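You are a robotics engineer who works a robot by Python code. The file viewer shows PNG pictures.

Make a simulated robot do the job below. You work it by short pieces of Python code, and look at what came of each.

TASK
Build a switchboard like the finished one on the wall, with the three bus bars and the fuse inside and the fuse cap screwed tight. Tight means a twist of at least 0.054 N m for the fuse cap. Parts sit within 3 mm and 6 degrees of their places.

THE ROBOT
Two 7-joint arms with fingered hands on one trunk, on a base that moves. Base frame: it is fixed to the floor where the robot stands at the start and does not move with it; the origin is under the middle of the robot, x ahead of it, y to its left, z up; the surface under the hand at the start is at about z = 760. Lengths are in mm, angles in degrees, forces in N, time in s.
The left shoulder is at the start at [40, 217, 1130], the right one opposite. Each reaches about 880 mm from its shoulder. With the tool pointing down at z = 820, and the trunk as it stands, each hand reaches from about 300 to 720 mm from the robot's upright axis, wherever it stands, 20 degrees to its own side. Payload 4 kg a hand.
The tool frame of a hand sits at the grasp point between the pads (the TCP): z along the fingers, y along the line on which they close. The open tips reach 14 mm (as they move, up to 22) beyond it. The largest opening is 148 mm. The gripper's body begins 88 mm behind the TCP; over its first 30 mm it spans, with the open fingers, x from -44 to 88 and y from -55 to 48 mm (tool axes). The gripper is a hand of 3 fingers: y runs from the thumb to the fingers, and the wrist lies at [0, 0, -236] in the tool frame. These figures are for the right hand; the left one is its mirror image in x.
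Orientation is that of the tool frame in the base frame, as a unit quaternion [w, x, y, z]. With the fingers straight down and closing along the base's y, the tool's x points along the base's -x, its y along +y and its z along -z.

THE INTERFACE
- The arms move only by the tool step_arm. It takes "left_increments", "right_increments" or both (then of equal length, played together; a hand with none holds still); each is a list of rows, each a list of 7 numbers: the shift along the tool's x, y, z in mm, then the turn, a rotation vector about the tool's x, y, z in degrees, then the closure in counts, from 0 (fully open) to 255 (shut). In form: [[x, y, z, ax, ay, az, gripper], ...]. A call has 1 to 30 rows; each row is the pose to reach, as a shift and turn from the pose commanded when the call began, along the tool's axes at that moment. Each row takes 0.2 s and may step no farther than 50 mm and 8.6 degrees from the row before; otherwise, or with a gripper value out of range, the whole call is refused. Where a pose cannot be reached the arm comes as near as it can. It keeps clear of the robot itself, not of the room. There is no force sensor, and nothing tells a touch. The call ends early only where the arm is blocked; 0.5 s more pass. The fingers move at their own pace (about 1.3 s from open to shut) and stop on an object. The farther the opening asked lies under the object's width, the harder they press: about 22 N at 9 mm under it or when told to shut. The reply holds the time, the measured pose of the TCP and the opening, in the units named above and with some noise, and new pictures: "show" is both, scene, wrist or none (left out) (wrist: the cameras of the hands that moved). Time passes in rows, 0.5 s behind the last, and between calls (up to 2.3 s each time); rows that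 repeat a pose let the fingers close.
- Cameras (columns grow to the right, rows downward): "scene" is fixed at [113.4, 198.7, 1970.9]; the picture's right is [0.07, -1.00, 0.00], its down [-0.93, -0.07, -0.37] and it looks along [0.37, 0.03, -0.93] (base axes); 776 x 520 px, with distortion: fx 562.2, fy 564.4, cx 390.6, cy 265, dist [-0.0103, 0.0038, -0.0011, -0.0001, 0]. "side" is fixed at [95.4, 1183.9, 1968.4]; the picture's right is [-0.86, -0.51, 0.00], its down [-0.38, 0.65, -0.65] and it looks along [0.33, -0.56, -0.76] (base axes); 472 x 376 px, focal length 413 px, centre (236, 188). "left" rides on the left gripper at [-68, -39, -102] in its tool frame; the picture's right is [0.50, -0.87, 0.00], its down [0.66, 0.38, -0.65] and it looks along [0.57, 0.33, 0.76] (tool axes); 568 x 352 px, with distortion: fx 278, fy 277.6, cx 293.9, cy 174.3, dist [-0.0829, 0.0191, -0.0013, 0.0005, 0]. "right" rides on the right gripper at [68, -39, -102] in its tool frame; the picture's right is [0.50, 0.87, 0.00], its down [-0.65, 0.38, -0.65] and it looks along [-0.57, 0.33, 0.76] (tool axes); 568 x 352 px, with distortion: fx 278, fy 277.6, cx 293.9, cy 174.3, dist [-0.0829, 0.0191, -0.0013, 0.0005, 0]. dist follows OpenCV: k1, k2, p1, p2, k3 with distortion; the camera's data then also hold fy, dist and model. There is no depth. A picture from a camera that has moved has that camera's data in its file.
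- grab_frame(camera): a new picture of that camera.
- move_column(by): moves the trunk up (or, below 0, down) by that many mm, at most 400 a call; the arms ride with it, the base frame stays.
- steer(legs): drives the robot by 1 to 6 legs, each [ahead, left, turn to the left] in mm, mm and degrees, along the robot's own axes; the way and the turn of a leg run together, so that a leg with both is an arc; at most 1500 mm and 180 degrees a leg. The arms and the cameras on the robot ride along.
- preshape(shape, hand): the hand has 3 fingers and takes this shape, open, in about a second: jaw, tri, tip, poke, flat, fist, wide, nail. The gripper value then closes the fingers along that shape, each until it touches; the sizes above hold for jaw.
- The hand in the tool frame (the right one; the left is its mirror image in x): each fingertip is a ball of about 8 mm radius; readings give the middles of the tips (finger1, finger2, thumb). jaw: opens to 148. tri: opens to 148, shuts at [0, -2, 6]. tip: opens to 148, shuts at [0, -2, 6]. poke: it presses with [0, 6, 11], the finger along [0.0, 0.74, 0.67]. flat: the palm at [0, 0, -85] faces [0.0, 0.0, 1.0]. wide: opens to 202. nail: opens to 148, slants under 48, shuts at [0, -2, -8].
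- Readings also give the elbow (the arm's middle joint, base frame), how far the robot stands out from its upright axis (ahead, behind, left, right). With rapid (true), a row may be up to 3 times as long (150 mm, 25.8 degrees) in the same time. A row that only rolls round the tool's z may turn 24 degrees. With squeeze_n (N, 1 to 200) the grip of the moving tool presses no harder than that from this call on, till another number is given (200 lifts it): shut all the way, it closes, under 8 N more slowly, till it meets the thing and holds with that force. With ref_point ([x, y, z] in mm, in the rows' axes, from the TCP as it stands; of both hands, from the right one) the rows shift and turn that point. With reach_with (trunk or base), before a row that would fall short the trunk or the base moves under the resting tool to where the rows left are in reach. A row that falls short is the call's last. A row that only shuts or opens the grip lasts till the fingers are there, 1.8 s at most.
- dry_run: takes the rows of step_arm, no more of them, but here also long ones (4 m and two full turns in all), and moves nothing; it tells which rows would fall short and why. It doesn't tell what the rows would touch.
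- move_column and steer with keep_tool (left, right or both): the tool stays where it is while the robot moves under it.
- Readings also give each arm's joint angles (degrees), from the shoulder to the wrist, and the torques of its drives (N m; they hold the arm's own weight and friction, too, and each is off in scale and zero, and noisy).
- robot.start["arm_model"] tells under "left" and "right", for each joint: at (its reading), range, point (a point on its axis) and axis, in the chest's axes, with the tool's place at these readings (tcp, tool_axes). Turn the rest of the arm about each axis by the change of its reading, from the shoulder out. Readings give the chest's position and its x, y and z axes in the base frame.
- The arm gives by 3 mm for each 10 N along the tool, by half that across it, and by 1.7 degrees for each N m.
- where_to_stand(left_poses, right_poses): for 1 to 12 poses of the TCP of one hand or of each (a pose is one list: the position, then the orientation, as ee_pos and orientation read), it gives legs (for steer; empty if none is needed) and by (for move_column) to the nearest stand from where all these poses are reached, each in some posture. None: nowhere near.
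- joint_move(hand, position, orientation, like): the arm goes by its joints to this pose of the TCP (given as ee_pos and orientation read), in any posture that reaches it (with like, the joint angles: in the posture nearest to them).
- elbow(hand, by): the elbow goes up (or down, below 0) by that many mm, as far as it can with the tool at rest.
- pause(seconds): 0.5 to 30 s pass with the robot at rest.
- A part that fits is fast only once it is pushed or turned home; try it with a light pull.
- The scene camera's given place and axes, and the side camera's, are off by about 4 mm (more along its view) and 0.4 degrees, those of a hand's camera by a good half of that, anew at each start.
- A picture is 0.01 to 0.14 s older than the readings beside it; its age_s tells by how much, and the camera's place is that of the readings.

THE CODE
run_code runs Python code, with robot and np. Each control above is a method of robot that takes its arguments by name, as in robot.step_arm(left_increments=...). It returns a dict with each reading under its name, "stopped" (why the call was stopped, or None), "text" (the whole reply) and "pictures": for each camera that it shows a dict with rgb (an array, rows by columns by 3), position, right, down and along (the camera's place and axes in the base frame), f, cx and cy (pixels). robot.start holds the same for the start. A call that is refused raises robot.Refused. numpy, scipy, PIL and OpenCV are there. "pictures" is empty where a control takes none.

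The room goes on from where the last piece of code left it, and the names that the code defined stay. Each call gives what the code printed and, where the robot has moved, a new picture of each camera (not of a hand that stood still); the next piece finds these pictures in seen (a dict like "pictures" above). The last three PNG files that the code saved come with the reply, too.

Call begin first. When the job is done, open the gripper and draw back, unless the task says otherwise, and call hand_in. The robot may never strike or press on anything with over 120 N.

Request:
begin()

```text
The code runs in /workdir/runs/start0.
time: 0.0
left_ee_pos: [368.1, 264.3, 998.8]
left_orientation: [-0.002, 0.0, 1.0, 0.001]
left_grip_width: 148.0
left_shape: jaw
left_fingertips: [[-71.5, 41.2, 6.1], [71.0, 40.9, 7.0], [0.1, -81.1, 5.9]]
left_joint angles: [97.8, 58.1, -76.4, 128.3, -120.7, 129.4, -64.0]
left_joint torques: [10.54, -2.62, 5.76, -1.37, 0.23, 0.27, 0.02]
left_elbow: [253.7, 510.6, 1169.0]
right_ee_pos: [431.5, -136.2, 1017.1]
right_orientation: [-0.001, 0.0, 1.0, 0.0]
right_grip_width: 147.8
right_shape: jaw
right_fingertips: [[71.1, 41.5, 6.2], [-70.6, 41.2, 6.5], [-0.2, -81.3, 6.0]]
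right_joint angles: [98.9, 34.1, -77.6, 112.4, -123.0, 129.3, 124.1]
right_joint torques: [17.24, -0.86, 4.92, -1.71, -0.02, 0.03, 0.22]
right_elbow: [352.7, -398.3, 1186.8]
trunk travel left (down, up): [-300.0, 206.0]
robot x, y, heading: [1.4, 0.2, 0.2]
stands out: [514.0, 276.0, 580.0, 464.0]
chest position: [4.7, 1.0, 1129.0]
chest axes: [[1.0, 0.0, -0.0042], [0.0, 1.0, -0.0006], [0.0042, 0.0006, 1.0]]
at 0 s; pictures: scene, right, left, side
```

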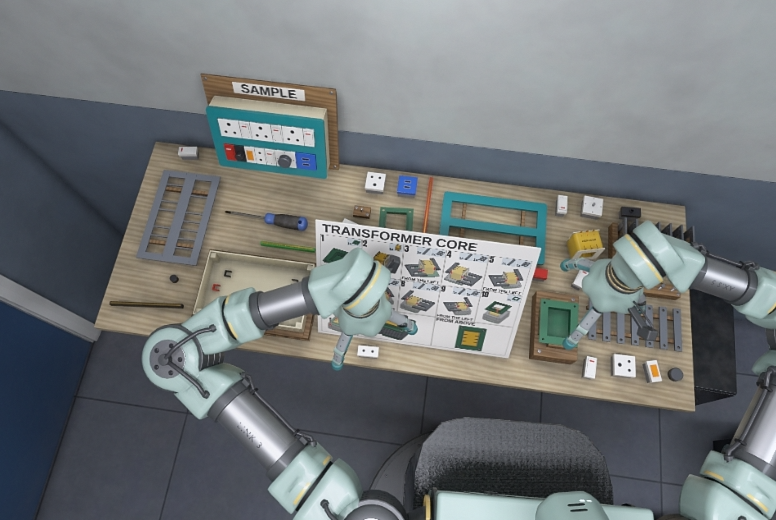

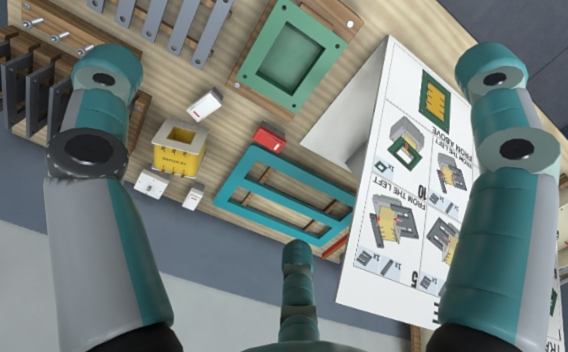

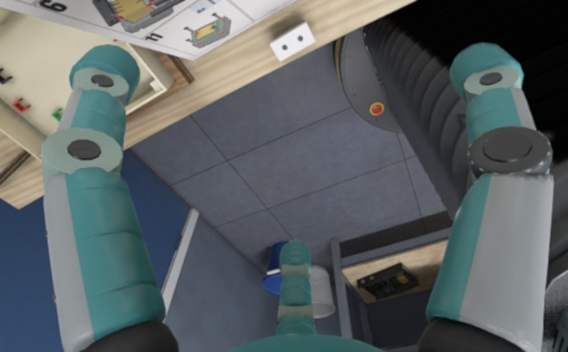

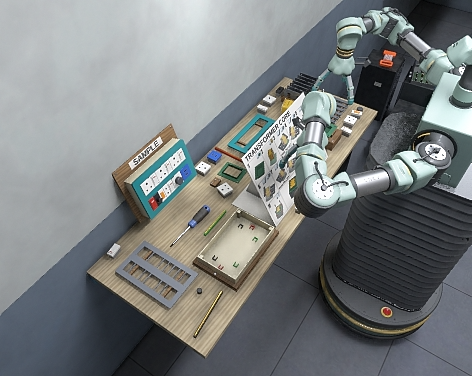

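```python
from PIL import Image
import json
S=robot.start
print(S.keys())
for k,v in S.items():
    if k not in ('pictures','text'): print(k, v)
for k,p in S['pictures'].items():
    print(k,{a:b for a,b in p.items() if a!='rgb'})
def crop(img,box,sc,name):
    im=Image.fromarray(img).crop(box); im=im.resize((int(im.width*sc),int(im.height*sc)),Image.LANCZOS); im.save(name); return im
p=S['pictures']
crop(p['scene']['rgb'],(90,60,400,360),4,'a.png')
crop(p['scene']['rgb'],(390,150,720,420),4,'b.png')
crop(p['side']['rgb'],(70,50,380,370),4,'c.png')
```

```text
dict_keys(['stopped', 'text', 'time', 'left_ee_pos', 'left_orientation', 'left_grip_width', 'left_shape', 'left_fingertips', 'left_joint angles', 'left_joint torques', 'left_elbow', 'right_ee_pos', 'right_orientation', 'right_grip_width', 'right_shape', 'right_fingertips', 'right_joint angles', 'right_joint torques', 'right_elbow', 'trunk travel left (down, up)', 'robot x, y, heading', 'stands out', 'chest position', 'chest axes', 'pictures', 'arm_model'])
stopped None
time 0.0
left_ee_pos [368.1, 264.3, 998.8]
left_orientation [-0.002, 0.0, 1.0, 0.001]
left_grip_width 148.0
left_shape jaw
left_fingertips [[-71.5, 41.2, 6.1], [71.0, 40.9, 7.0], [0.1, -81.1, 5.9]]
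left_joint angles [97.8, 58.1, -76.4, 128.3, -120.7, 129.4, -64.0]
left_joint torques [10.54, -2.62, 5.76, -1.37, 0.23, 0.27, 0.02]
left_elbow [253.7, 510.6, 1169.0]
right_ee_pos [431.5, -136.2, 1017.1]
right_orientation [-0.001, 0.0, 1.0, 0.0]
right_grip_width 147.8
right_shape jaw
right_fingertips [[71.1, 41.5, 6.2], [-70.6, 41.2, 6.5], [-0.2, -81.3, 6.0]]
right_joint angles [98.9, 34.1, -77.6, 112.4, -123.0, 129.3, 124.1]
right_joint torques [17.24, -0.86, 4.92, -1.71, -0.02, 0.03, 0.22]
right_elbow [352.7, -398.3, 1186.8]
trunk travel left (down, up) [-300.0, 206.0]
robot x, y, heading [1.4, 0.2, 0.2]
stands out [514.0, 276.0, 580.0, 464.0]
chest position [4.7, 1.0, 1129.0]
chest axes [[1.0, 0.0, -0.0042], [0.0, 1.0, -0.0006], [0.0042, 0.0006, 1.0]]
arm_model {'left': {'at': [97.76, 58.11, -76.37, 128.34, -120.67, 129.35, -64.02], 'range': [[-66.0, 170.0], [-23.0, 147.0], [-147.0, 147.0], [2.0, 144.0], [-164.0, 164.0], [-164.0, 164.0], [-172.0, 172.0]], 'point': [[35.3, 145.7, 1.1], [35.3, 215.8, 1.1], [92.6, 308.9, 9.2], [249.9, 510.5, 38.6], [302.7, 438.3, 67.0], [357.6, 262.7, 109.9], [358.0, 262.8, 54.9]], 'axis': [[0.0, -1.0, -0.0006], [-0.1391, -0.0006, 0.9903], [-0.5231, -0.8491, -0.074], [0.3334, -0.1239, -0.9346], [-0.2907, 0.9295, -0.2269], [0.3753, 0.7783, 0.5033], [-0.0073, -0.0006, 1.0]], 'slides': [False, False, False, False, False, False, False], 'tcp': [359.3, 262.9, -125.8], 'tool_axes': [[-1.0, -0.0005, -0.0073], [-0.0005, 1.0, 0.0006], [0.0073, 0.0006, -1.0]]}, 'right': {'at': [98.92, 34.09, -77.59, 112.43, -122.95, 129.32, 124.11], 'range': [[-66.0, 170.0], [-23.0, 147.0], [-147.0, 147.0], [2.0, 144.0], [-164.0, 164.0], [-164.0, 164.0], [-172.0, 172.0]], 'point': [[35.3, -147.1, 0.9], [35.3, -217.3, 0.8], [124.9, -278.7, 15.2], [349.1, -397.7, 57.8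], [391.5, -318.6, 85.1], [421.0, -137.0, 128.0], [421.4, -136.9, 73.0]], 'axis': [[0.0, -1.0, -0.0006], [0.1591, 0.0006, -0.9873], [0.8176, -0.5606, 0.1314], [-0.2743, -0.1786, 0.9449], [0.1561, 0.9613, 0.227], [-0.4822, 0.7173, -0.5029], [0.0071, 0.001, -1.0]], 'slides': [False, False, False, False, False, False, False], 'tcp': [422.7, -136.7, -107.7], 'tool_axes': [[-1.0, -0.0003, -0.0071], [-0.0004, 1.0, 0.001], [0.0071, 0.001, -1.0]]}}
scene {'position': array([ 113.4,  198.7, 1970.9]), 'right': array([ 0.0742, -0.9972,  0.    ]), 'down': array([-0.928 , -0.069 , -0.3662]), 'along': array([ 0.3652,  0.0272, -0.9305]), 'f': 562.2, 'cx': 390.6, 'cy': 265.0, 'fy': 564.4, 'dist': array([-0.0103,  0.0038, -0.0011, -0.0001,  0.    ]), 'model': 'radial', 'age_s': 0.102}
right {'position': array([ 363. , -175.9, 1118.7]), 'right': array([-0.4993,  0.8665, -0.    ]), 'down': array([0.6561, 0.3781, 0.6531]), 'along': array([ 0.5659,  0.3261, -0.7572]), 'f': 278.0, 'cx': 293.9, 'cy': 174.3, 'fy': 277.6, 'dist': array([-0.0829,  0.0191, -0.0013,  0.0005,  0.    ]), 'model': 'radial', 'age_s': 0.113}
left {'position': array([ 435.8,  224.9, 1100.6]), 'right': array([-0.4986, -0.8668,  0.0012]), 'down': array([-0.6557,  0.3782,  0.6535]), 'along': array([-0.5669,  0.3251, -0.757 ]), 'f': 278.0, 'cx': 293.9, 'cy': 174.3, 'fy': 277.6, 'dist': array([-0.0829,  0.0191, -0.0013,  0.0005,  0.    ]), 'model': 'radial', 'age_s': 0.121}
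side {'position': array([  95.4, 1183.9, 1968.4]), 'right': array([-0.8615, -0.5077,  0.    ]), 'down': array([-0.3847,  0.6528, -0.6526]), 'along': array([ 0.3313, -0.5622, -0.7577]), 'f': 412.9, 'cx': 236.0, 'cy': 188.0, 'age_s': 0.103}
at 0 s; pictures: a.png, b.png, c.png
```

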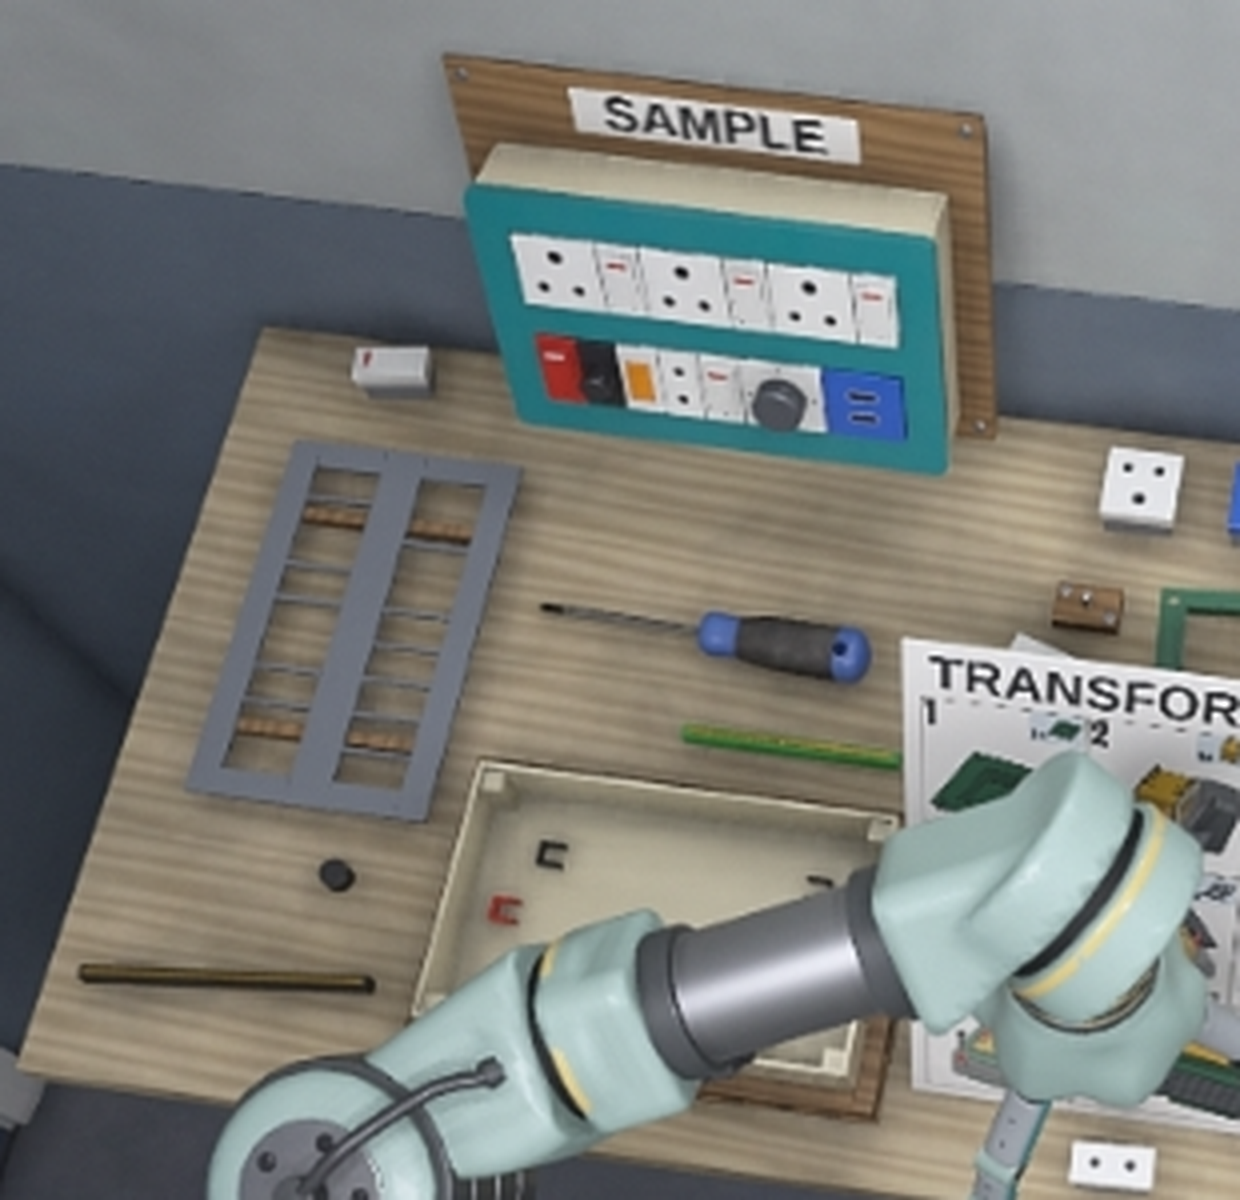

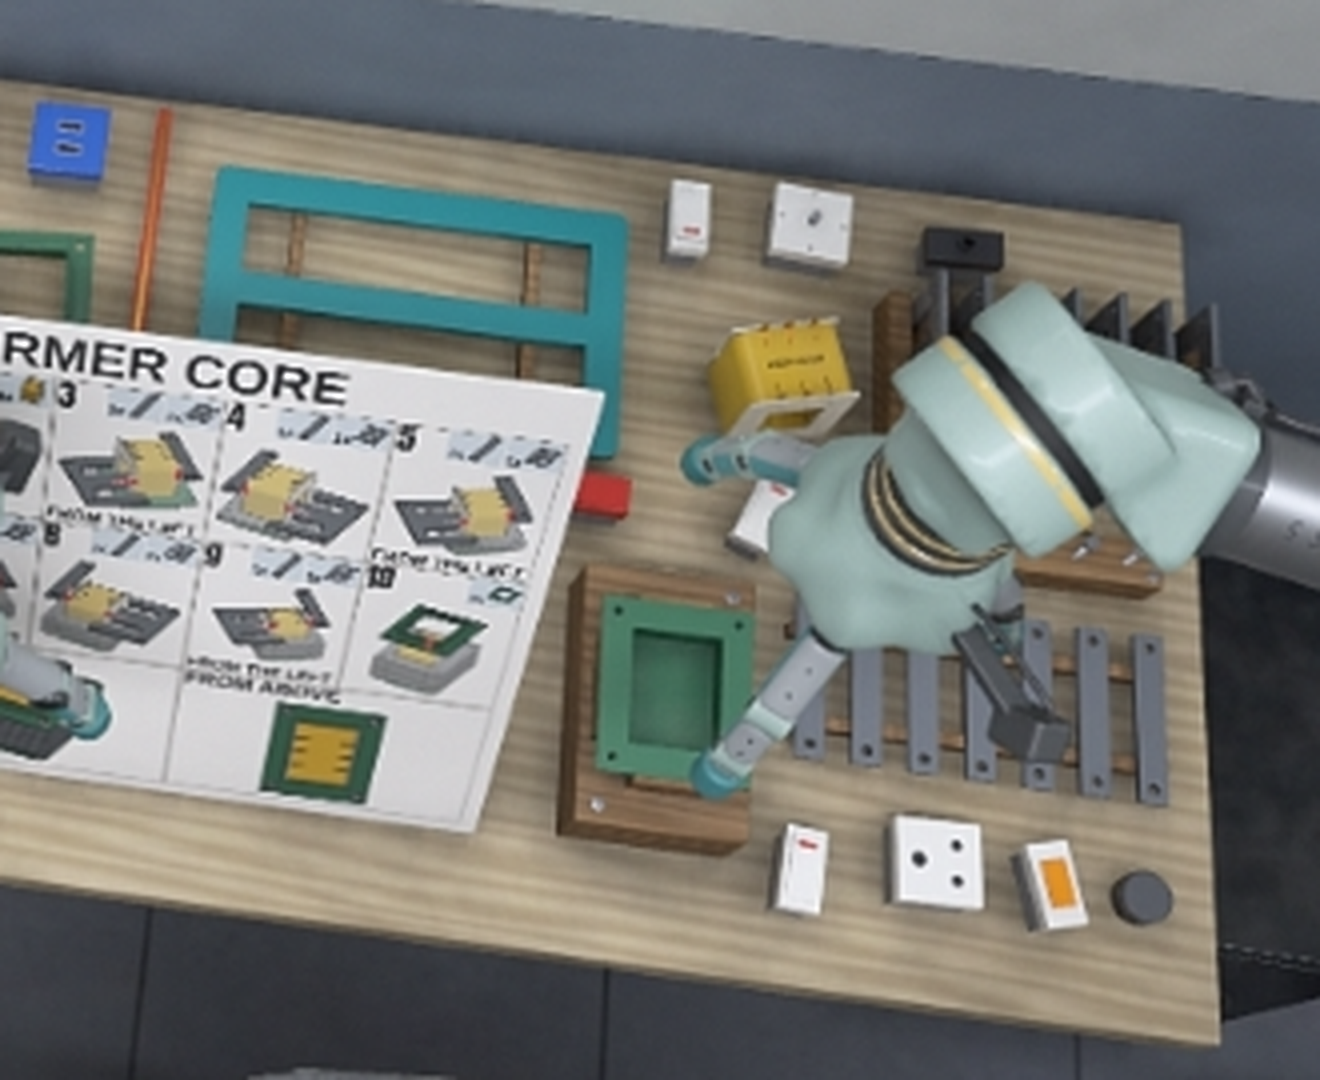

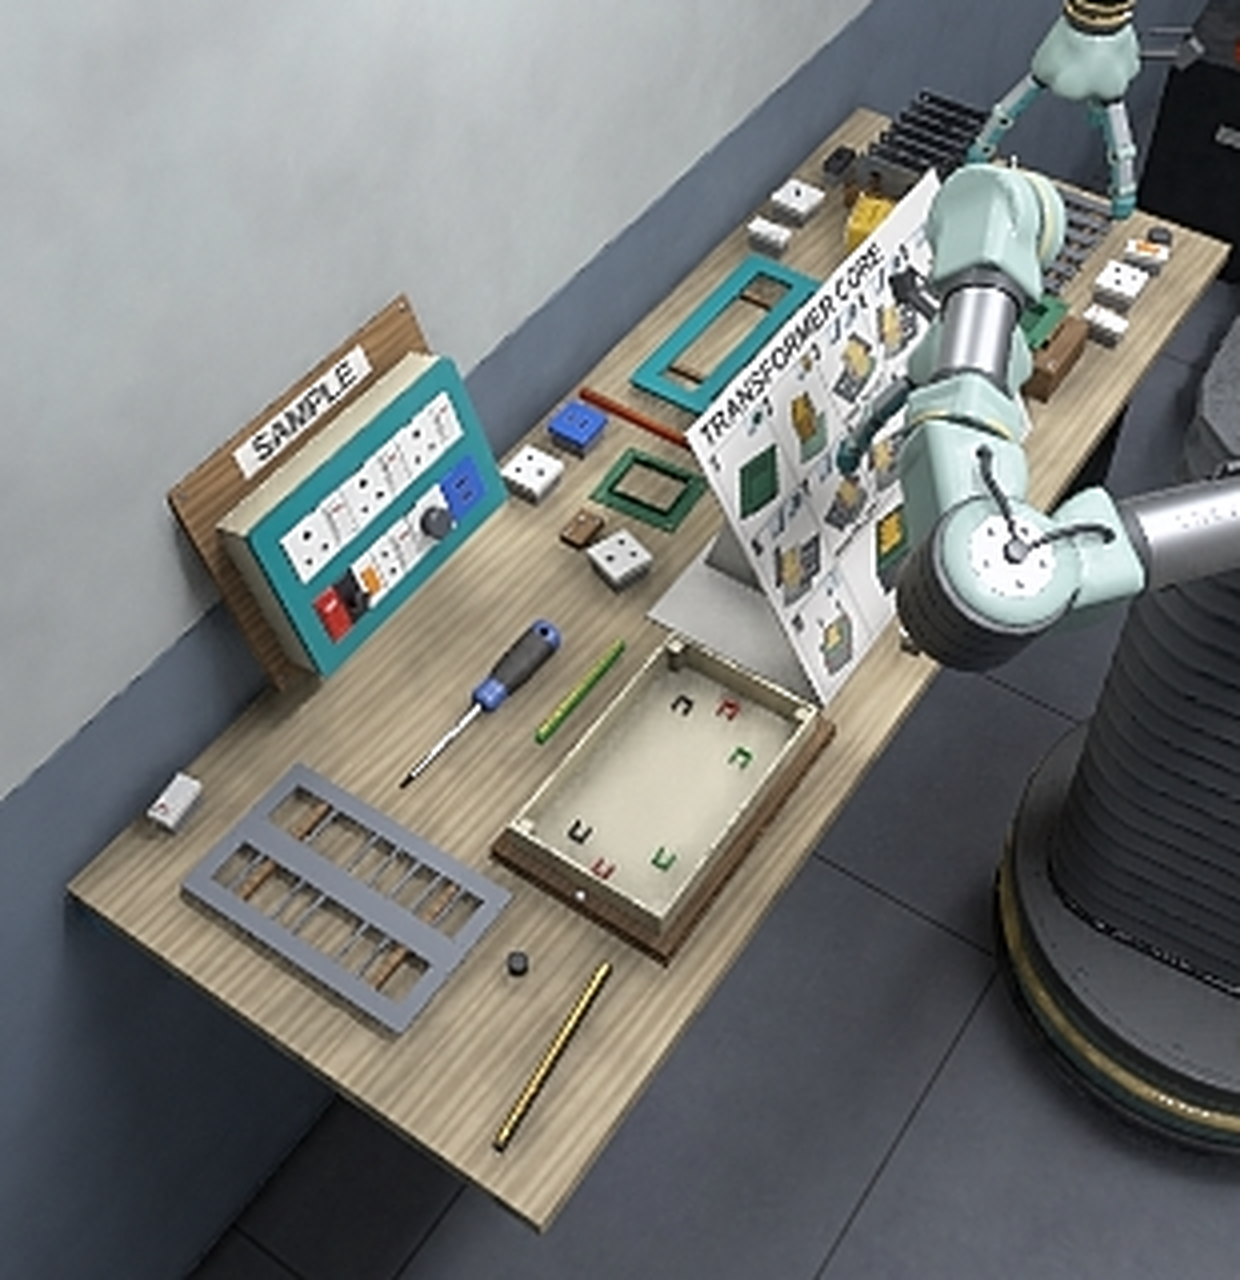

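```python
import cv2, pickle
from scipy.spatial.transform import Rotation as Rot
from PIL import ImageDraw
np.set_printoptions(precision=2,suppress=True,linewidth=160)
def Kof(p): return np.array([[p['f'],0,p['cx']],[0,p.get('fy',p['f']),p['cy']],[0,0,1.]])
def Dof(p): return np.array(p.get('dist',np.zeros(5)),float)
def Rof(p):
    R=np.array([p['right'],p['down'],p['along']],float).T
    u,s,vt=np.linalg.svd(R); return u@vt
def ray(p,uv):
    uv=np.array(uv,float).reshape(-1,1,2)
    n=cv2.undistortPointsIter(uv,Kof(p),Dof(p),None,None,(3,50,1e-9)).reshape(-1,2)
    d=np.c_[n,np.ones(len(n))]@Rof(p).T
    return d/np.linalg.norm(d,axis=1)[:,None]
def bp(p,uv,z):
    d=ray(p,uv); o=np.array(p['position'],float)
    t=(z-o[2])/d[:,2]; r=o+d*t[:,None]
    return r[0] if np.ndim(uv)==1 else r
def proj(p,X):
    X=np.array(X,float); Xc=(X.reshape(-1,3)-p['position'])@Rof(p)
    uv,_=cv2.projectPoints(Xc,np.zeros(3),np.zeros(3),Kof(p),Dof(p)); uv=uv.reshape(-1,2)
    return uv[0] if X.ndim==1 else uv
def tri(obs):
    A=np.zeros((3,3));b=np.zeros(3)
    for p,uv in obs:
        d=ray(p,uv)[0]; M=np.eye(3)-np.outer(d,d); A+=M; b+=M@p['position']
    X=np.linalg.solve(A,b)
    return X,[np.round(proj(p,X)-uv,1).tolist() for p,uv in obs]
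sc=S['pictures']['scene']; sd=S['pictures']['side']
def A(u,v): return (90+u/4-0.375,60+v/4-0.375)
def B(u,v): return (390+u/4-0.375,150+v/4-0.375)
def C(u,v): return (70+u/4-0.375,50+v/4-0.375)
for n,a,c in [('tableFL',A(265,328),C(68,888)),('tableNL',A(20,1070),C(541,1230)),('tableNR',B(1220,1045),C(1230,246)),('tableFR',B(1180,226),C(862,108)),
  ('cardTL',A(903,638),C(686,432)),('cardTR',B(603,391),C(935,172)),('cardBL',A(912,1088),C(826,706)),
  ('sampleTL',A(445,54),C(168,497)),('sampleTR',A(987,115),C(405,293)),('plateTL',A(466,186),C(248,538)),('plateTR',A(935,238),C(455,360)),('plateBL',A(520,420),C(322,675)),('plateBR',A(947,474),C(505,505)),
  ('boxFL',A(481,761),C(508,830)),('boxFR',A(900,815),C(672,637)),('boxNR',A(850,1078),C(822,712)),('boxNL',A(415,1015),C(662,920)),
  ('gridFL',A(296,441),C(182,886)),('gridFR',A(524,466),C(298,765)),('gridNR',A(424,820),C(513,897)),('gridNL',A(188,788),C(402,1032)),
  ('cap',A(336,873),C(517,960)),('sock',A(1142,483),C(533,467)),('usb',B(70,137),C(579,422)),('fuse',A(1086,596),C(584,520))]:
    print(n,*tri([(sc,a),(sd,c)]))
```

```text
tableFL [868.71 849.22 762.77] [[0.1, 2.6], [-1.5, -1.3]]
tableNL [385.02 880.29 756.99] [[-0.5, 3.3], [-2.1, -1.5]]
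tableNR [ 301.3  -419.61  778.83] [[0.1, 1.5], [-0.6, -0.3]]
tableFR [ 780.16 -454.22  776.8 ] [[-0.2, 1.3], [-0.5, -0.4]]
cardTL [ 557.97  371.29 1034.23] [[-0.1, 1.6], [-0.7, -0.6]]
cardTR [ 529.91  -41.61 1035.47] [[-0.2, 2.4], [-0.9, -0.7]]
cardBL [409.47 380.5  777.55] [[-0.2, 2.4], [-1.2, -0.8]]
sampleTL [ 858.5   641.4  1047.22] [[0.1, 2.6], [-1.2, -1.2]]
sampleTR [ 840.02  361.79 1050.65] [[-0.0, 1.9], [-0.8, -0.8]]
plateTL [ 798.85  627.18 1020.39] [[0.1, 2.6], [-1.2, -1.1]]
plateTR [ 779.36  383.99 1023.56] [[-0.1, 4.0], [-1.7, -1.7]]
plateBL [750.6  630.79 879.09] [[-0.0, 1.3], [-0.7, -0.6]]
plateBR [736.86 389.53 868.47] [[-0.1, 2.6], [-1.2, -1.0]]
boxFL [570.04 640.49 805.95] [[-0.2, 2.7], [-1.5, -1.1]]
boxFR [555.38 401.53 805.98] [[-0.2, 2.7], [-1.4, -1.0]]
boxNR [402.83 409.08 809.43] [[-0.3, 3.1], [-1.6, -1.1]]
boxNL [420.69 647.54 807.11] [[-0.3, 2.9], [-1.7, -1.1]]
gridFL [781.56 804.6  776.51] [[-0.0, 2.8], [-1.6, -1.3]]
gridFR [775.92 663.3  773.93] [[-0.1, 2.9], [-1.5, -1.3]]
gridNR [543.04 676.98 777.23] [[-0.2, 2.7], [-1.5, -1.1]]
gridNL [551.68 815.9  777.74] [[-0.2, 2.8], [-1.7, -1.3]]
cap [508.95 721.07 775.76] [[-0.2, 2.4], [-1.4, -1.0]]
sock [779.45 285.34 800.61] [[-0.1, 1.9], [-0.9, -0.8]]
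usb [775.26 209.04 800.04] [[-0.1, 2.2], [-1.0, -0.9]]
fuse [705.19 312.27 792.14] [[-0.1, 2.6], [-1.2, -1.0]]
at 0 s; pictures: none, as the robot has not moved
```

```python
LAST=dict(S); GRIP={'left':0,'right':0}; CMD={}; PICS={}
def q2R(q): return Rot.from_quat([q[1],q[2],q[3],q[0]]).as_matrix()
def R2q(R):
    q=Rot.from_matrix(R).as_quat(); return [float(q[3]),float(q[0]),float(q[1]),float(q[2])]
def upd(r):
    for k,v in r.items():
        if k!='pictures': LAST[k]=v
    if r.get('stopped'): print('STOPPED:',r['stopped'])
    return r
def meas(h): return np.array(LAST[h+'_ee_pos'],float), q2R(LAST[h+'_orientation'])
for i in range(5):
    r=upd(robot.pause(seconds=0.5)); print(r['left_ee_pos'],r['left_orientation'],r['robot x, y, heading'],r['chest position'],r['left_joint angles'])
r=robot.grab_frame(camera='left'); print(r['text']); print(r.keys())
r=upd(robot.move_column(by=120)); print(r['text'])
```

```text
[368.4, 264.0, 998.5] [-0.002, 0.0, 1.0, 0.0] [1.4, 0.2, 0.2] [4.7, 1.0, 1129.0] [97.7, 58.1, -76.4, 128.3, -120.7, 129.3, -64.0]
[368.3, 264.0, 998.4] [-0.002, 0.0, 1.0, 0.0] [1.4, 0.2, 0.2] [4.7, 1.0, 1129.0] [97.7, 58.0, -76.4, 128.3, -120.7, 129.3, -64.0]
[368.3, 263.9, 998.4] [-0.002, 0.0, 1.0, 0.0] [1.4, 0.2, 0.2] [4.7, 1.0, 1129.0] [97.7, 58.0, -76.4, 128.3, -120.7, 129.3, -64.0]
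[368.3, 264.0, 998.4] [-0.002, 0.0, 1.0, 0.0] [1.4, 0.2, 0.2] [4.7, 1.0, 1129.0] [97.7, 58.0, -76.4, 128.3, -120.7, 129.3, -64.0]
[368.3, 264.0, 998.4] [-0.002, 0.0, 1.0, 0.0] [1.4, 0.2, 0.2] [4.7, 1.0, 1129.0] [97.7, 58.1, -76.4, 128.3, -120.7, 129.3, -64.0]
taken
dict_keys(['stopped', 'text', 'taken', 'pictures'])
time: 4.6
left_ee_pos: [368.4, 265.6, 1118.3]
left_orientation: [-0.002, 0.0, 1.0, 0.0]
left_grip_width: 148.0
left_shape: jaw
left_fingertips: [[-71.5, 41.2, 6.1], [71.0, 40.9, 7.0], [0.1, -81.1, 5.9]]
left_joint angles: [98.2, 58.1, -76.8, 128.2, -120.3, 129.0, -63.9]
left_joint torques: [11.28, -2.25, 6.01, -1.91, 0.25, 0.33, 0.0]
left_elbow: [254.8, 508.9, 1286.3]
right_ee_pos: [431.1, -135.5, 1136.5]
right_orientation: [-0.001, 0.0, 1.0, 0.0]
right_grip_width: 147.8
right_shape: jaw
right_fingertips: [[71.1, 41.5, 6.2], [-70.6, 41.2, 6.5], [-0.2, -81.3, 6.0]]
right_joint angles: [99.2, 34.1, -77.8, 112.4, -122.6, 129.1, 124.2]
right_joint torques: [17.85, -0.07, 5.19, -2.12, 0.05, 0.09, 0.15]
right_elbow: [350.0, -395.9, 1306.0]
trunk travel left (down, up): [-420.0, 86.0]
robot x, y, heading: [1.4, 0.2, 0.2]
stands out: [514.0, 276.0, 580.0, 464.0]
chest position: [4.9, 0.3, 1247.2]
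chest axes: [[1.0, 0.0, -0.0042], [0.0, 1.0, -0.0007], [0.0042, 0.0007, 1.0]]
at 5 s; pictures: scene, right, left, side
```

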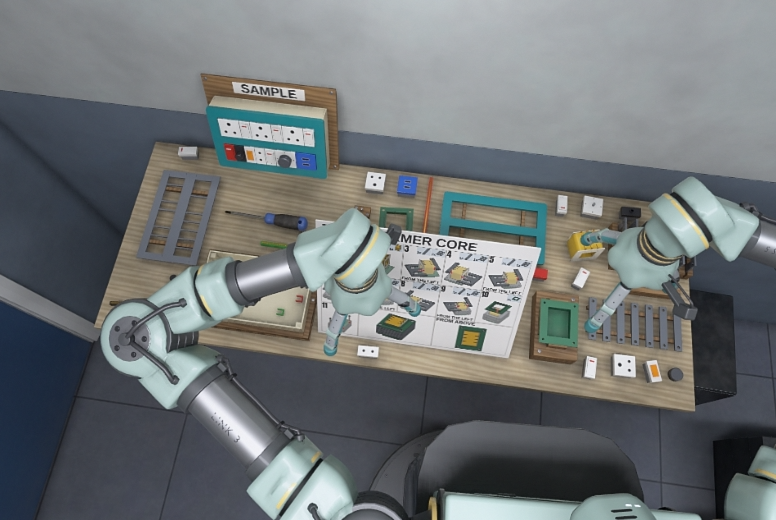

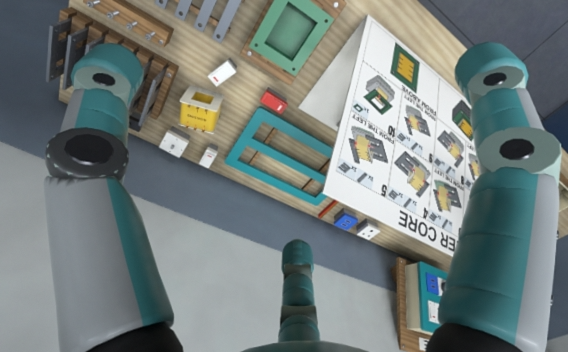

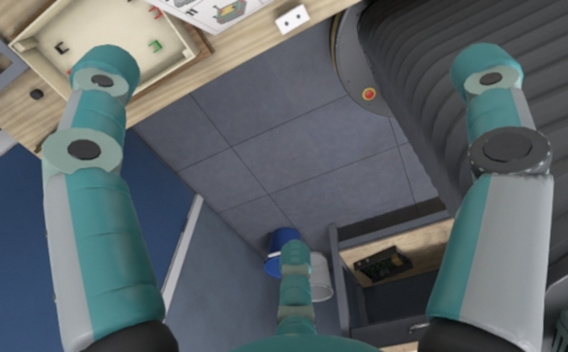

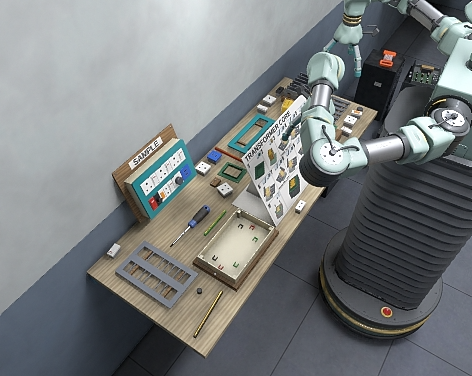

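```python
R0=np.diag([-1.,1,-1])
def Rz(a): return Rot.from_euler('z',a,degrees=True).as_matrix()
def Rv(v): return Rot.from_rotvec(np.array(v,float),degrees=True).as_matrix()
def Rd(yaw): return Rz(yaw)@R0
def sync(h=None):
    for k in ([h] if h else ['left','right']): CMD[k]=meas(k)
sync()
def rows_from(h,poses,grips):
    pc,Rc=CMD[h]; rows=[]
    for (p,R),g in zip(poses,grips):
        rows.append([float(x) for x in np.r_[Rc.T@(np.array(p)-pc),Rot.from_matrix(Rc.T@R).as_rotvec(degrees=True),g]])
    return rows
def play(h,poses,grips=None,**kw):
    if grips is None: grips=[GRIP[h]]*len(poses)
    r=None
    for i in range(0,len(poses),30):
        ps=poses[i:i+30]; gs=grips[i:i+30]
        r=upd(robot.step_arm(**{h+'_increments':rows_from(h,ps,gs)},**kw))
        GRIP[h]=gs[-1]; CMD[h]=(np.array(ps[-1][0],float),ps[-1][1])
        if r['stopped']:
            sync(h); return r
    return r
def grip(h,g,n=1,**kw):
    r=play(h,[CMD[h]]*n,[g]*n,**kw); return r
for sh in ['jaw','tri','tip','nail']:
    r=upd(robot.preshape(shape=sh,hand='left')); GRIP['left']=0
    print(sh,r['left_grip_width'],r['left_fingertips'])
    for g in ([100,180,255] if sh!='nail' else [100,150,170,180,190,200,210,220,230,240,255]):
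        r=grip('left',g,2); print('  ',g,r['left_grip_width'],r['left_fingertips'],r['time'])
    PICS[sh]=robot.grab_frame(camera='left')['pictures']['left']
im=np.vstack([np.hstack([PICS['jaw']['rgb'],PICS['tri']['rgb']]),np.hstack([PICS['tip']['rgb'],PICS['nail']['rgb']])])
Image.fromarray(im).save('a.png')
```

```text
jaw 148.0 [[-71.5, 41.2, 6.1], [71.0, 40.9, 7.0], [0.1, -81.1, 5.9]]
   100 89.9 [[-45.2, 26.3, 5.6], [46.3, 25.9, 6.2], [0.3, -52.8, 5.3]] 8.3
   180 43.1 [[-25.8, 15.2, 6.3], [25.5, 14.8, 5.5], [-0.1, -30.0, 5.9]] 9.9
   255 0.0 [[-5.8, 3.3, 6.7], [4.5, 2.8, 6.4], [0.0, -5.8, 5.3]] 12.0
tri 140.4 [[-65.9, 38.8, 7.3], [68.0, 39.4, 6.9], [0.9, -80.5, 7.1]]
   100 89.7 [[-45.0, 25.3, 5.7], [45.7, 25.7, 6.6], [0.3, -52.5, 6.5]] 14.8
   180 42.4 [[-25.5, 14.7, 6.1], [25.2, 15.6, 5.7], [0.5, -29.0, 5.9]] 16.3
   255 0.0 [[-5.2, 2.6, 5.6], [4.6, 2.8, 6.4], [-0.1, -5.4, 5.1]] 18.5
tip 139.2 [[-67.5, 39.4, 8.3], [65.4, 38.0, 7.6], [-0.4, -76.7, 7.3]]
   100 89.0 [[-46.3, 26.5, 6.5], [44.5, 26.2, 6.1], [-0.2, -53.6, 5.8]] 21.6
   180 44.6 [[-25.2, 14.1, 6.1], [24.8, 15.3, 4.9], [-0.4, -29.3, 5.1]] 23.3
   255 0.0 [[-4.8, 3.2, 5.8], [5.7, 3.4, 6.4], [0.1, -5.8, 5.0]] 25.8
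nail 139.0 [[-68.3, 38.4, 7.4], [66.4, 39.6, 7.7], [0.4, -76.8, 7.9]]
   100 89.5 [[-44.5, 26.0, 5.9], [44.4, 26.2, 6.1], [0.0, -53.2, 6.2]] 28.8
   150 60.0 [[-32.3, 19.0, -0.7], [33.4, 19.0, -0.3], [0.5, -37.6, -1.2]] 30.4
   170 49.8 [[-28.0, 16.6, -7.0], [27.6, 16.2, -7.1], [-0.3, -32.7, -5.6]] 31.6
   180 42.5 [[-25.3, 15.6, -7.5], [25.8, 15.1, -8.7], [0.5, -29.7, -8.1]] 32.8
   190 37.6 [[-22.6, 12.9, -8.9], [21.8, 12.0, -8.3], [0.3, -27.6, -8.1]] 33.9
   200 32.0 [[-19.8, 12.3, -8.0], [19.3, 11.2, -8.9], [0.3, -24.2, -8.4]] 34.9
   210 25.8 [[-17.3, 9.2, -7.8], [16.6, 10.0, -7.4], [0.7, -20.9, -7.8]] 36.0
   220 20.1 [[-15.3, 8.8, -9.3], [14.7, 9.0, -9.0], [-0.2, -17.1, -8.1]] 37.0
   230 14.5 [[-12.5, 6.0, -8.3], [13.4, 6.4, -7.8], [0.0, -15.3, -8.1]] 38.2
   240 8.4 [[-9.5, 5.6, -9.3], [10.2, 5.6, -8.5], [0.4, -11.9, -7.7]] 39.5
   255 0.3 [[-6.2, 3.9, -8.0], [4.8, 4.0, -7.0], [-0.7, -5.4, -7.5]] 40.6
at 41 s; pictures: scene, left, side, a.png
```

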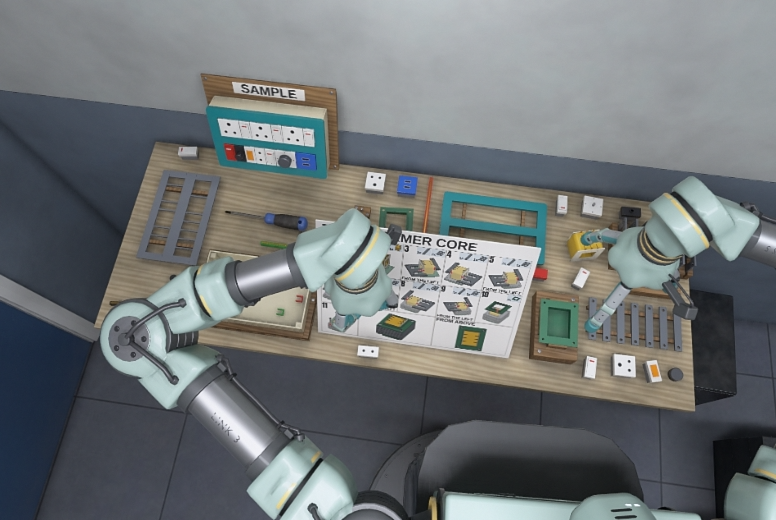

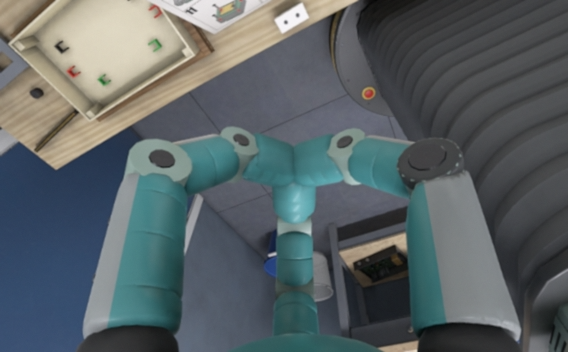

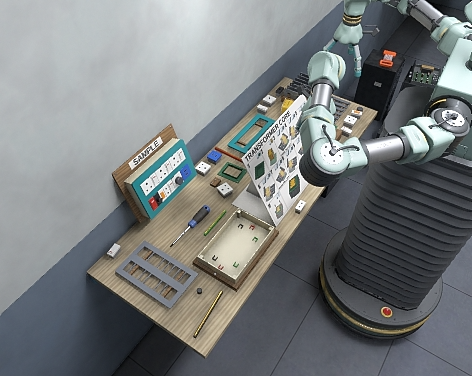

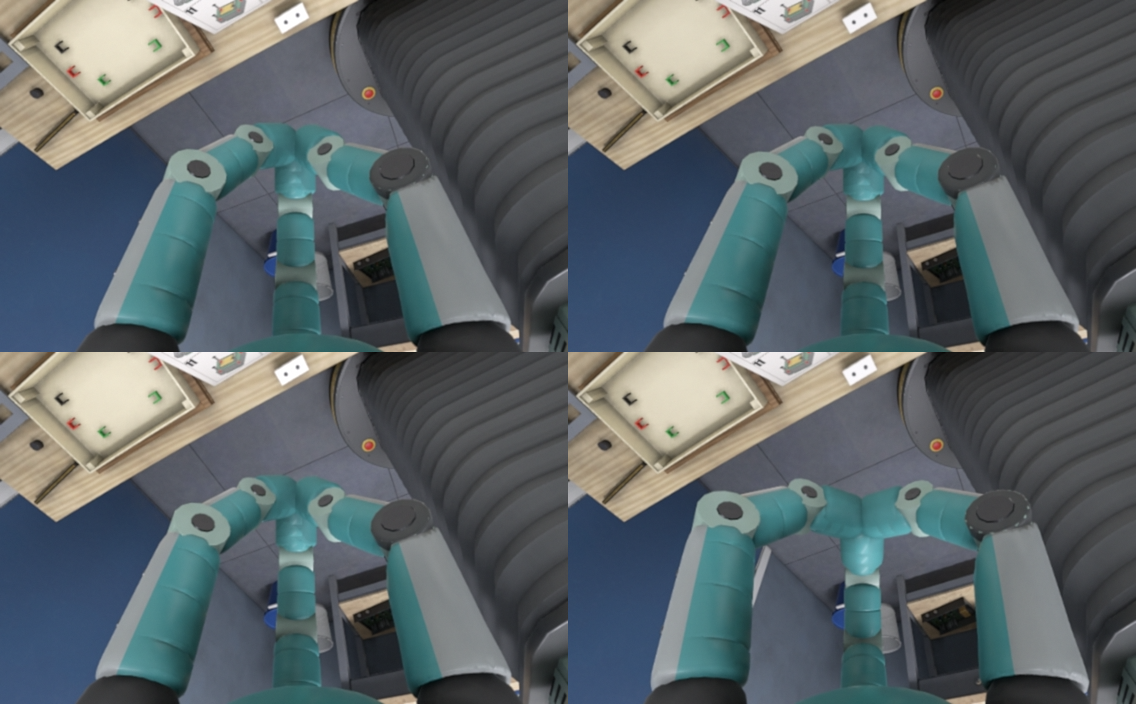

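```python
from scipy.spatial.transform import Slerp
def yaw_of(R): 
    M=R@R0; return np.degrees(np.arctan2(M[1,0],M[0,0]))
def path(h,p=None,R=None,dyaw=None,step=35,astep=7,start=None):
    pc,Rc=start if start is not None else CMD[h]
    p=pc if p is None else np.array(p,float)
    if dyaw is not None:
        Rmid=Rz(dyaw)@Rc
        if R is None: R=Rmid
        rest=Rot.from_matrix(Rmid.T@R).as_rotvec(degrees=True); ang=abs(dyaw)+np.linalg.norm(rest)
    else:
        if R is None: R=Rc
        dyaw=0; rest=Rot.from_matrix(Rc.T@R).as_rotvec(degrees=True); ang=np.linalg.norm(rest)
    n=max(1,int(np.ceil(max(np.linalg.norm(p-pc)/step,ang/astep))))
    return [(pc+(p-pc)*t, Rz(dyaw*t)@Rc@Rv(rest*t)) for t in np.arange(1,n+1)/n]
def move(h,p=None,R=None,dyaw=None,step=35,astep=7,g=None,hold=0,**kw):
    ps=path(h,p,R,dyaw,step,astep); ps=ps+[ps[-1]]*hold
    return play(h,ps,None if g is None else [g]*len(ps),**kw)
def dry(h,ps):
    r=robot.dry_run(**{h+'_increments':rows_from(h,ps,[GRIP[h]]*len(ps))}); return r['text']
def st(h):
    p,R=meas(h); pc,Rc=CMD[h]
    print(h,'p',p,'yaw %.1f'%yaw_of(R),'tilt',R[:2,2]*57.3,'err',p-pc,Rot.from_matrix(R@Rc.T).as_rotvec(degrees=True),'w',LAST[h+'_grip_width'],'\n   q',LAST[h+'_joint angles'],'elbow',LAST[h+'_elbow'],'chest',LAST['chest position'],'base',LAST['robot x, y, heading'])
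LOG=[]
def snap(h,name=None,n=1):
    upd(robot.pause(seconds=0.5))
    p=dict(robot.grab_frame(camera=h)['pictures'][h])
    if n>1:
        acc=p['rgb'].astype(float)
        for i in range(n-1): acc+=robot.grab_frame(camera=h)['pictures'][h]['rgb']
        p['rgb']=(acc/n+0.5).astype(np.uint8)
    if h in ('left','right'):
        p['tcp'],p['R']=meas(h); p['hand']=h; p['q']=LAST[h+'_joint angles']; p['base']=LAST['robot x, y, heading']; p['tips']=LAST[h+'_fingertips']
    p['name']=name; LOG.append(p)
    if name: PICS[name]=p
    return p
def show(p,name='a.png',sc=2,box=None,grid=0):
    if isinstance(p,str): p=PICS[p]
    im=Image.fromarray(p['rgb'] if isinstance(p,dict) else p)
    if box is None: box=(0,0,im.width,im.height)
    im=im.crop(box); im=im.resize((int(im.width*sc),int(im.height*sc)),Image.BICUBIC)
    if name: im.save(name)
    return im
upd(robot.preshape(shape='jaw',hand='left')); GRIP['left']=0
ps=path('left',[420,540,1060],Rd(180),dyaw=180)
print(dry('left',ps))
```

```text
every row is in reach
left fingertips at the last pose, as now bent (base frame): [[350.0, 498.0, 1055.0], [484.0, 500.0, 1055.0], [418.0, 616.0, 1055.0]]
at 42 s; pictures: scene, left, side
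```

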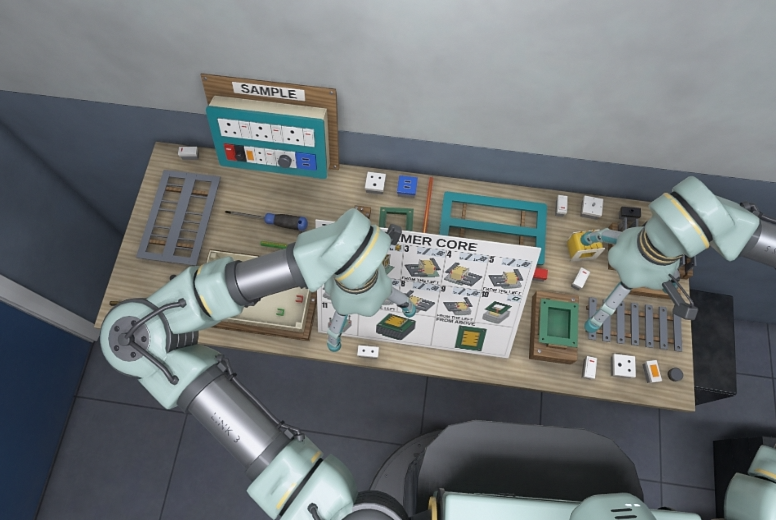

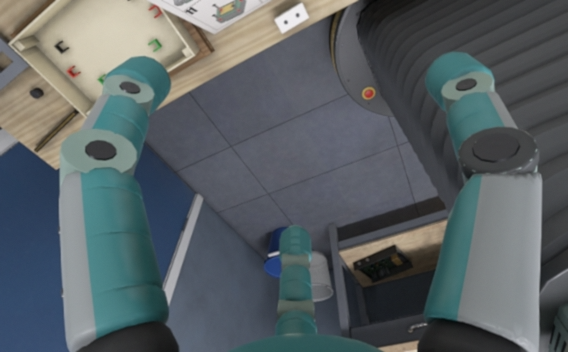

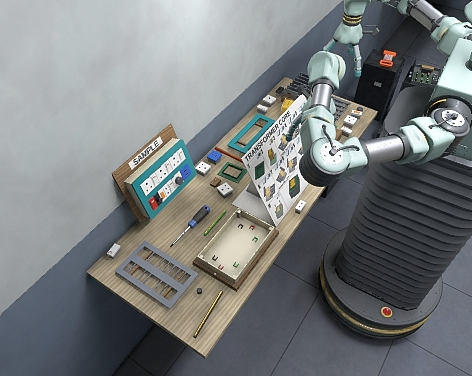

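```python
move('left',[400,540,1100],Rd(90),dyaw=90); st('left')
move('left',[400,540,1060],Rd(206),dyaw=116); st('left')
snap('left','L1')
upd(robot.move_column(by=-100)); sync(); st('left'); st('right')
snap('left','L2')
show('L1','a.png',2.2); show('L2','b.png',2.2)
```

```text
left p [ 398.9  538.3 1101.8] yaw 90.2 tilt [ 0. -0.] err [-1.1 -1.7  1.8] [0.   0.   0.16] w 146.6 
   q [95.9, 80.7, -79.5, 94.5, -137.9, 134.5, -35.8] elbow [125.7, 572.9, 1263.4] chest [4.7, 0.6, 1246.7] base [1.4, 0.2, 0.2]
left p [ 398.6  537.2 1062.8] yaw -153.9 tilt [ 0.08 -0.33] err [-1.4 -2.8  2.8] [-0.34 -0.08  0.13] w 146.6 
   q [77.1, 81.5, -65.6, 95.9, -135.4, 126.6, 85.2] elbow [121.9, 573.8, 1245.2] chest [5.5, 2.5, 1250.1] base [1.4, 0.2, 0.2]
left p [399.4 538.  963.2] yaw -154.0 tilt [ 0.19 -0.31] err [0. 0. 0.] [0. 0. 0.] w 146.6 
   q [79.7, 81.5, -68.1, 95.7, -135.1, 126.6, 85.1] elbow [123.2, 572.5, 1146.2] chest [4.4, 0.8, 1147.1] base [1.4, 0.2, 0.2]
right p [ 431.7 -135.8 1037.8] yaw -0.0 tilt [-0.11 -0.11] err [0. 0. 0.] [0. 0. 0.] w 147.8 
   q [99.2, 34.1, -77.8, 112.2, -122.7, 129.2, 123.9] elbow [355.3, -397.9, 1206.6] chest [4.4, 0.8, 1147.1] base [1.4, 0.2, 0.2]
at 52 s; pictures: scene, right, left, side, a.png, b.png
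```

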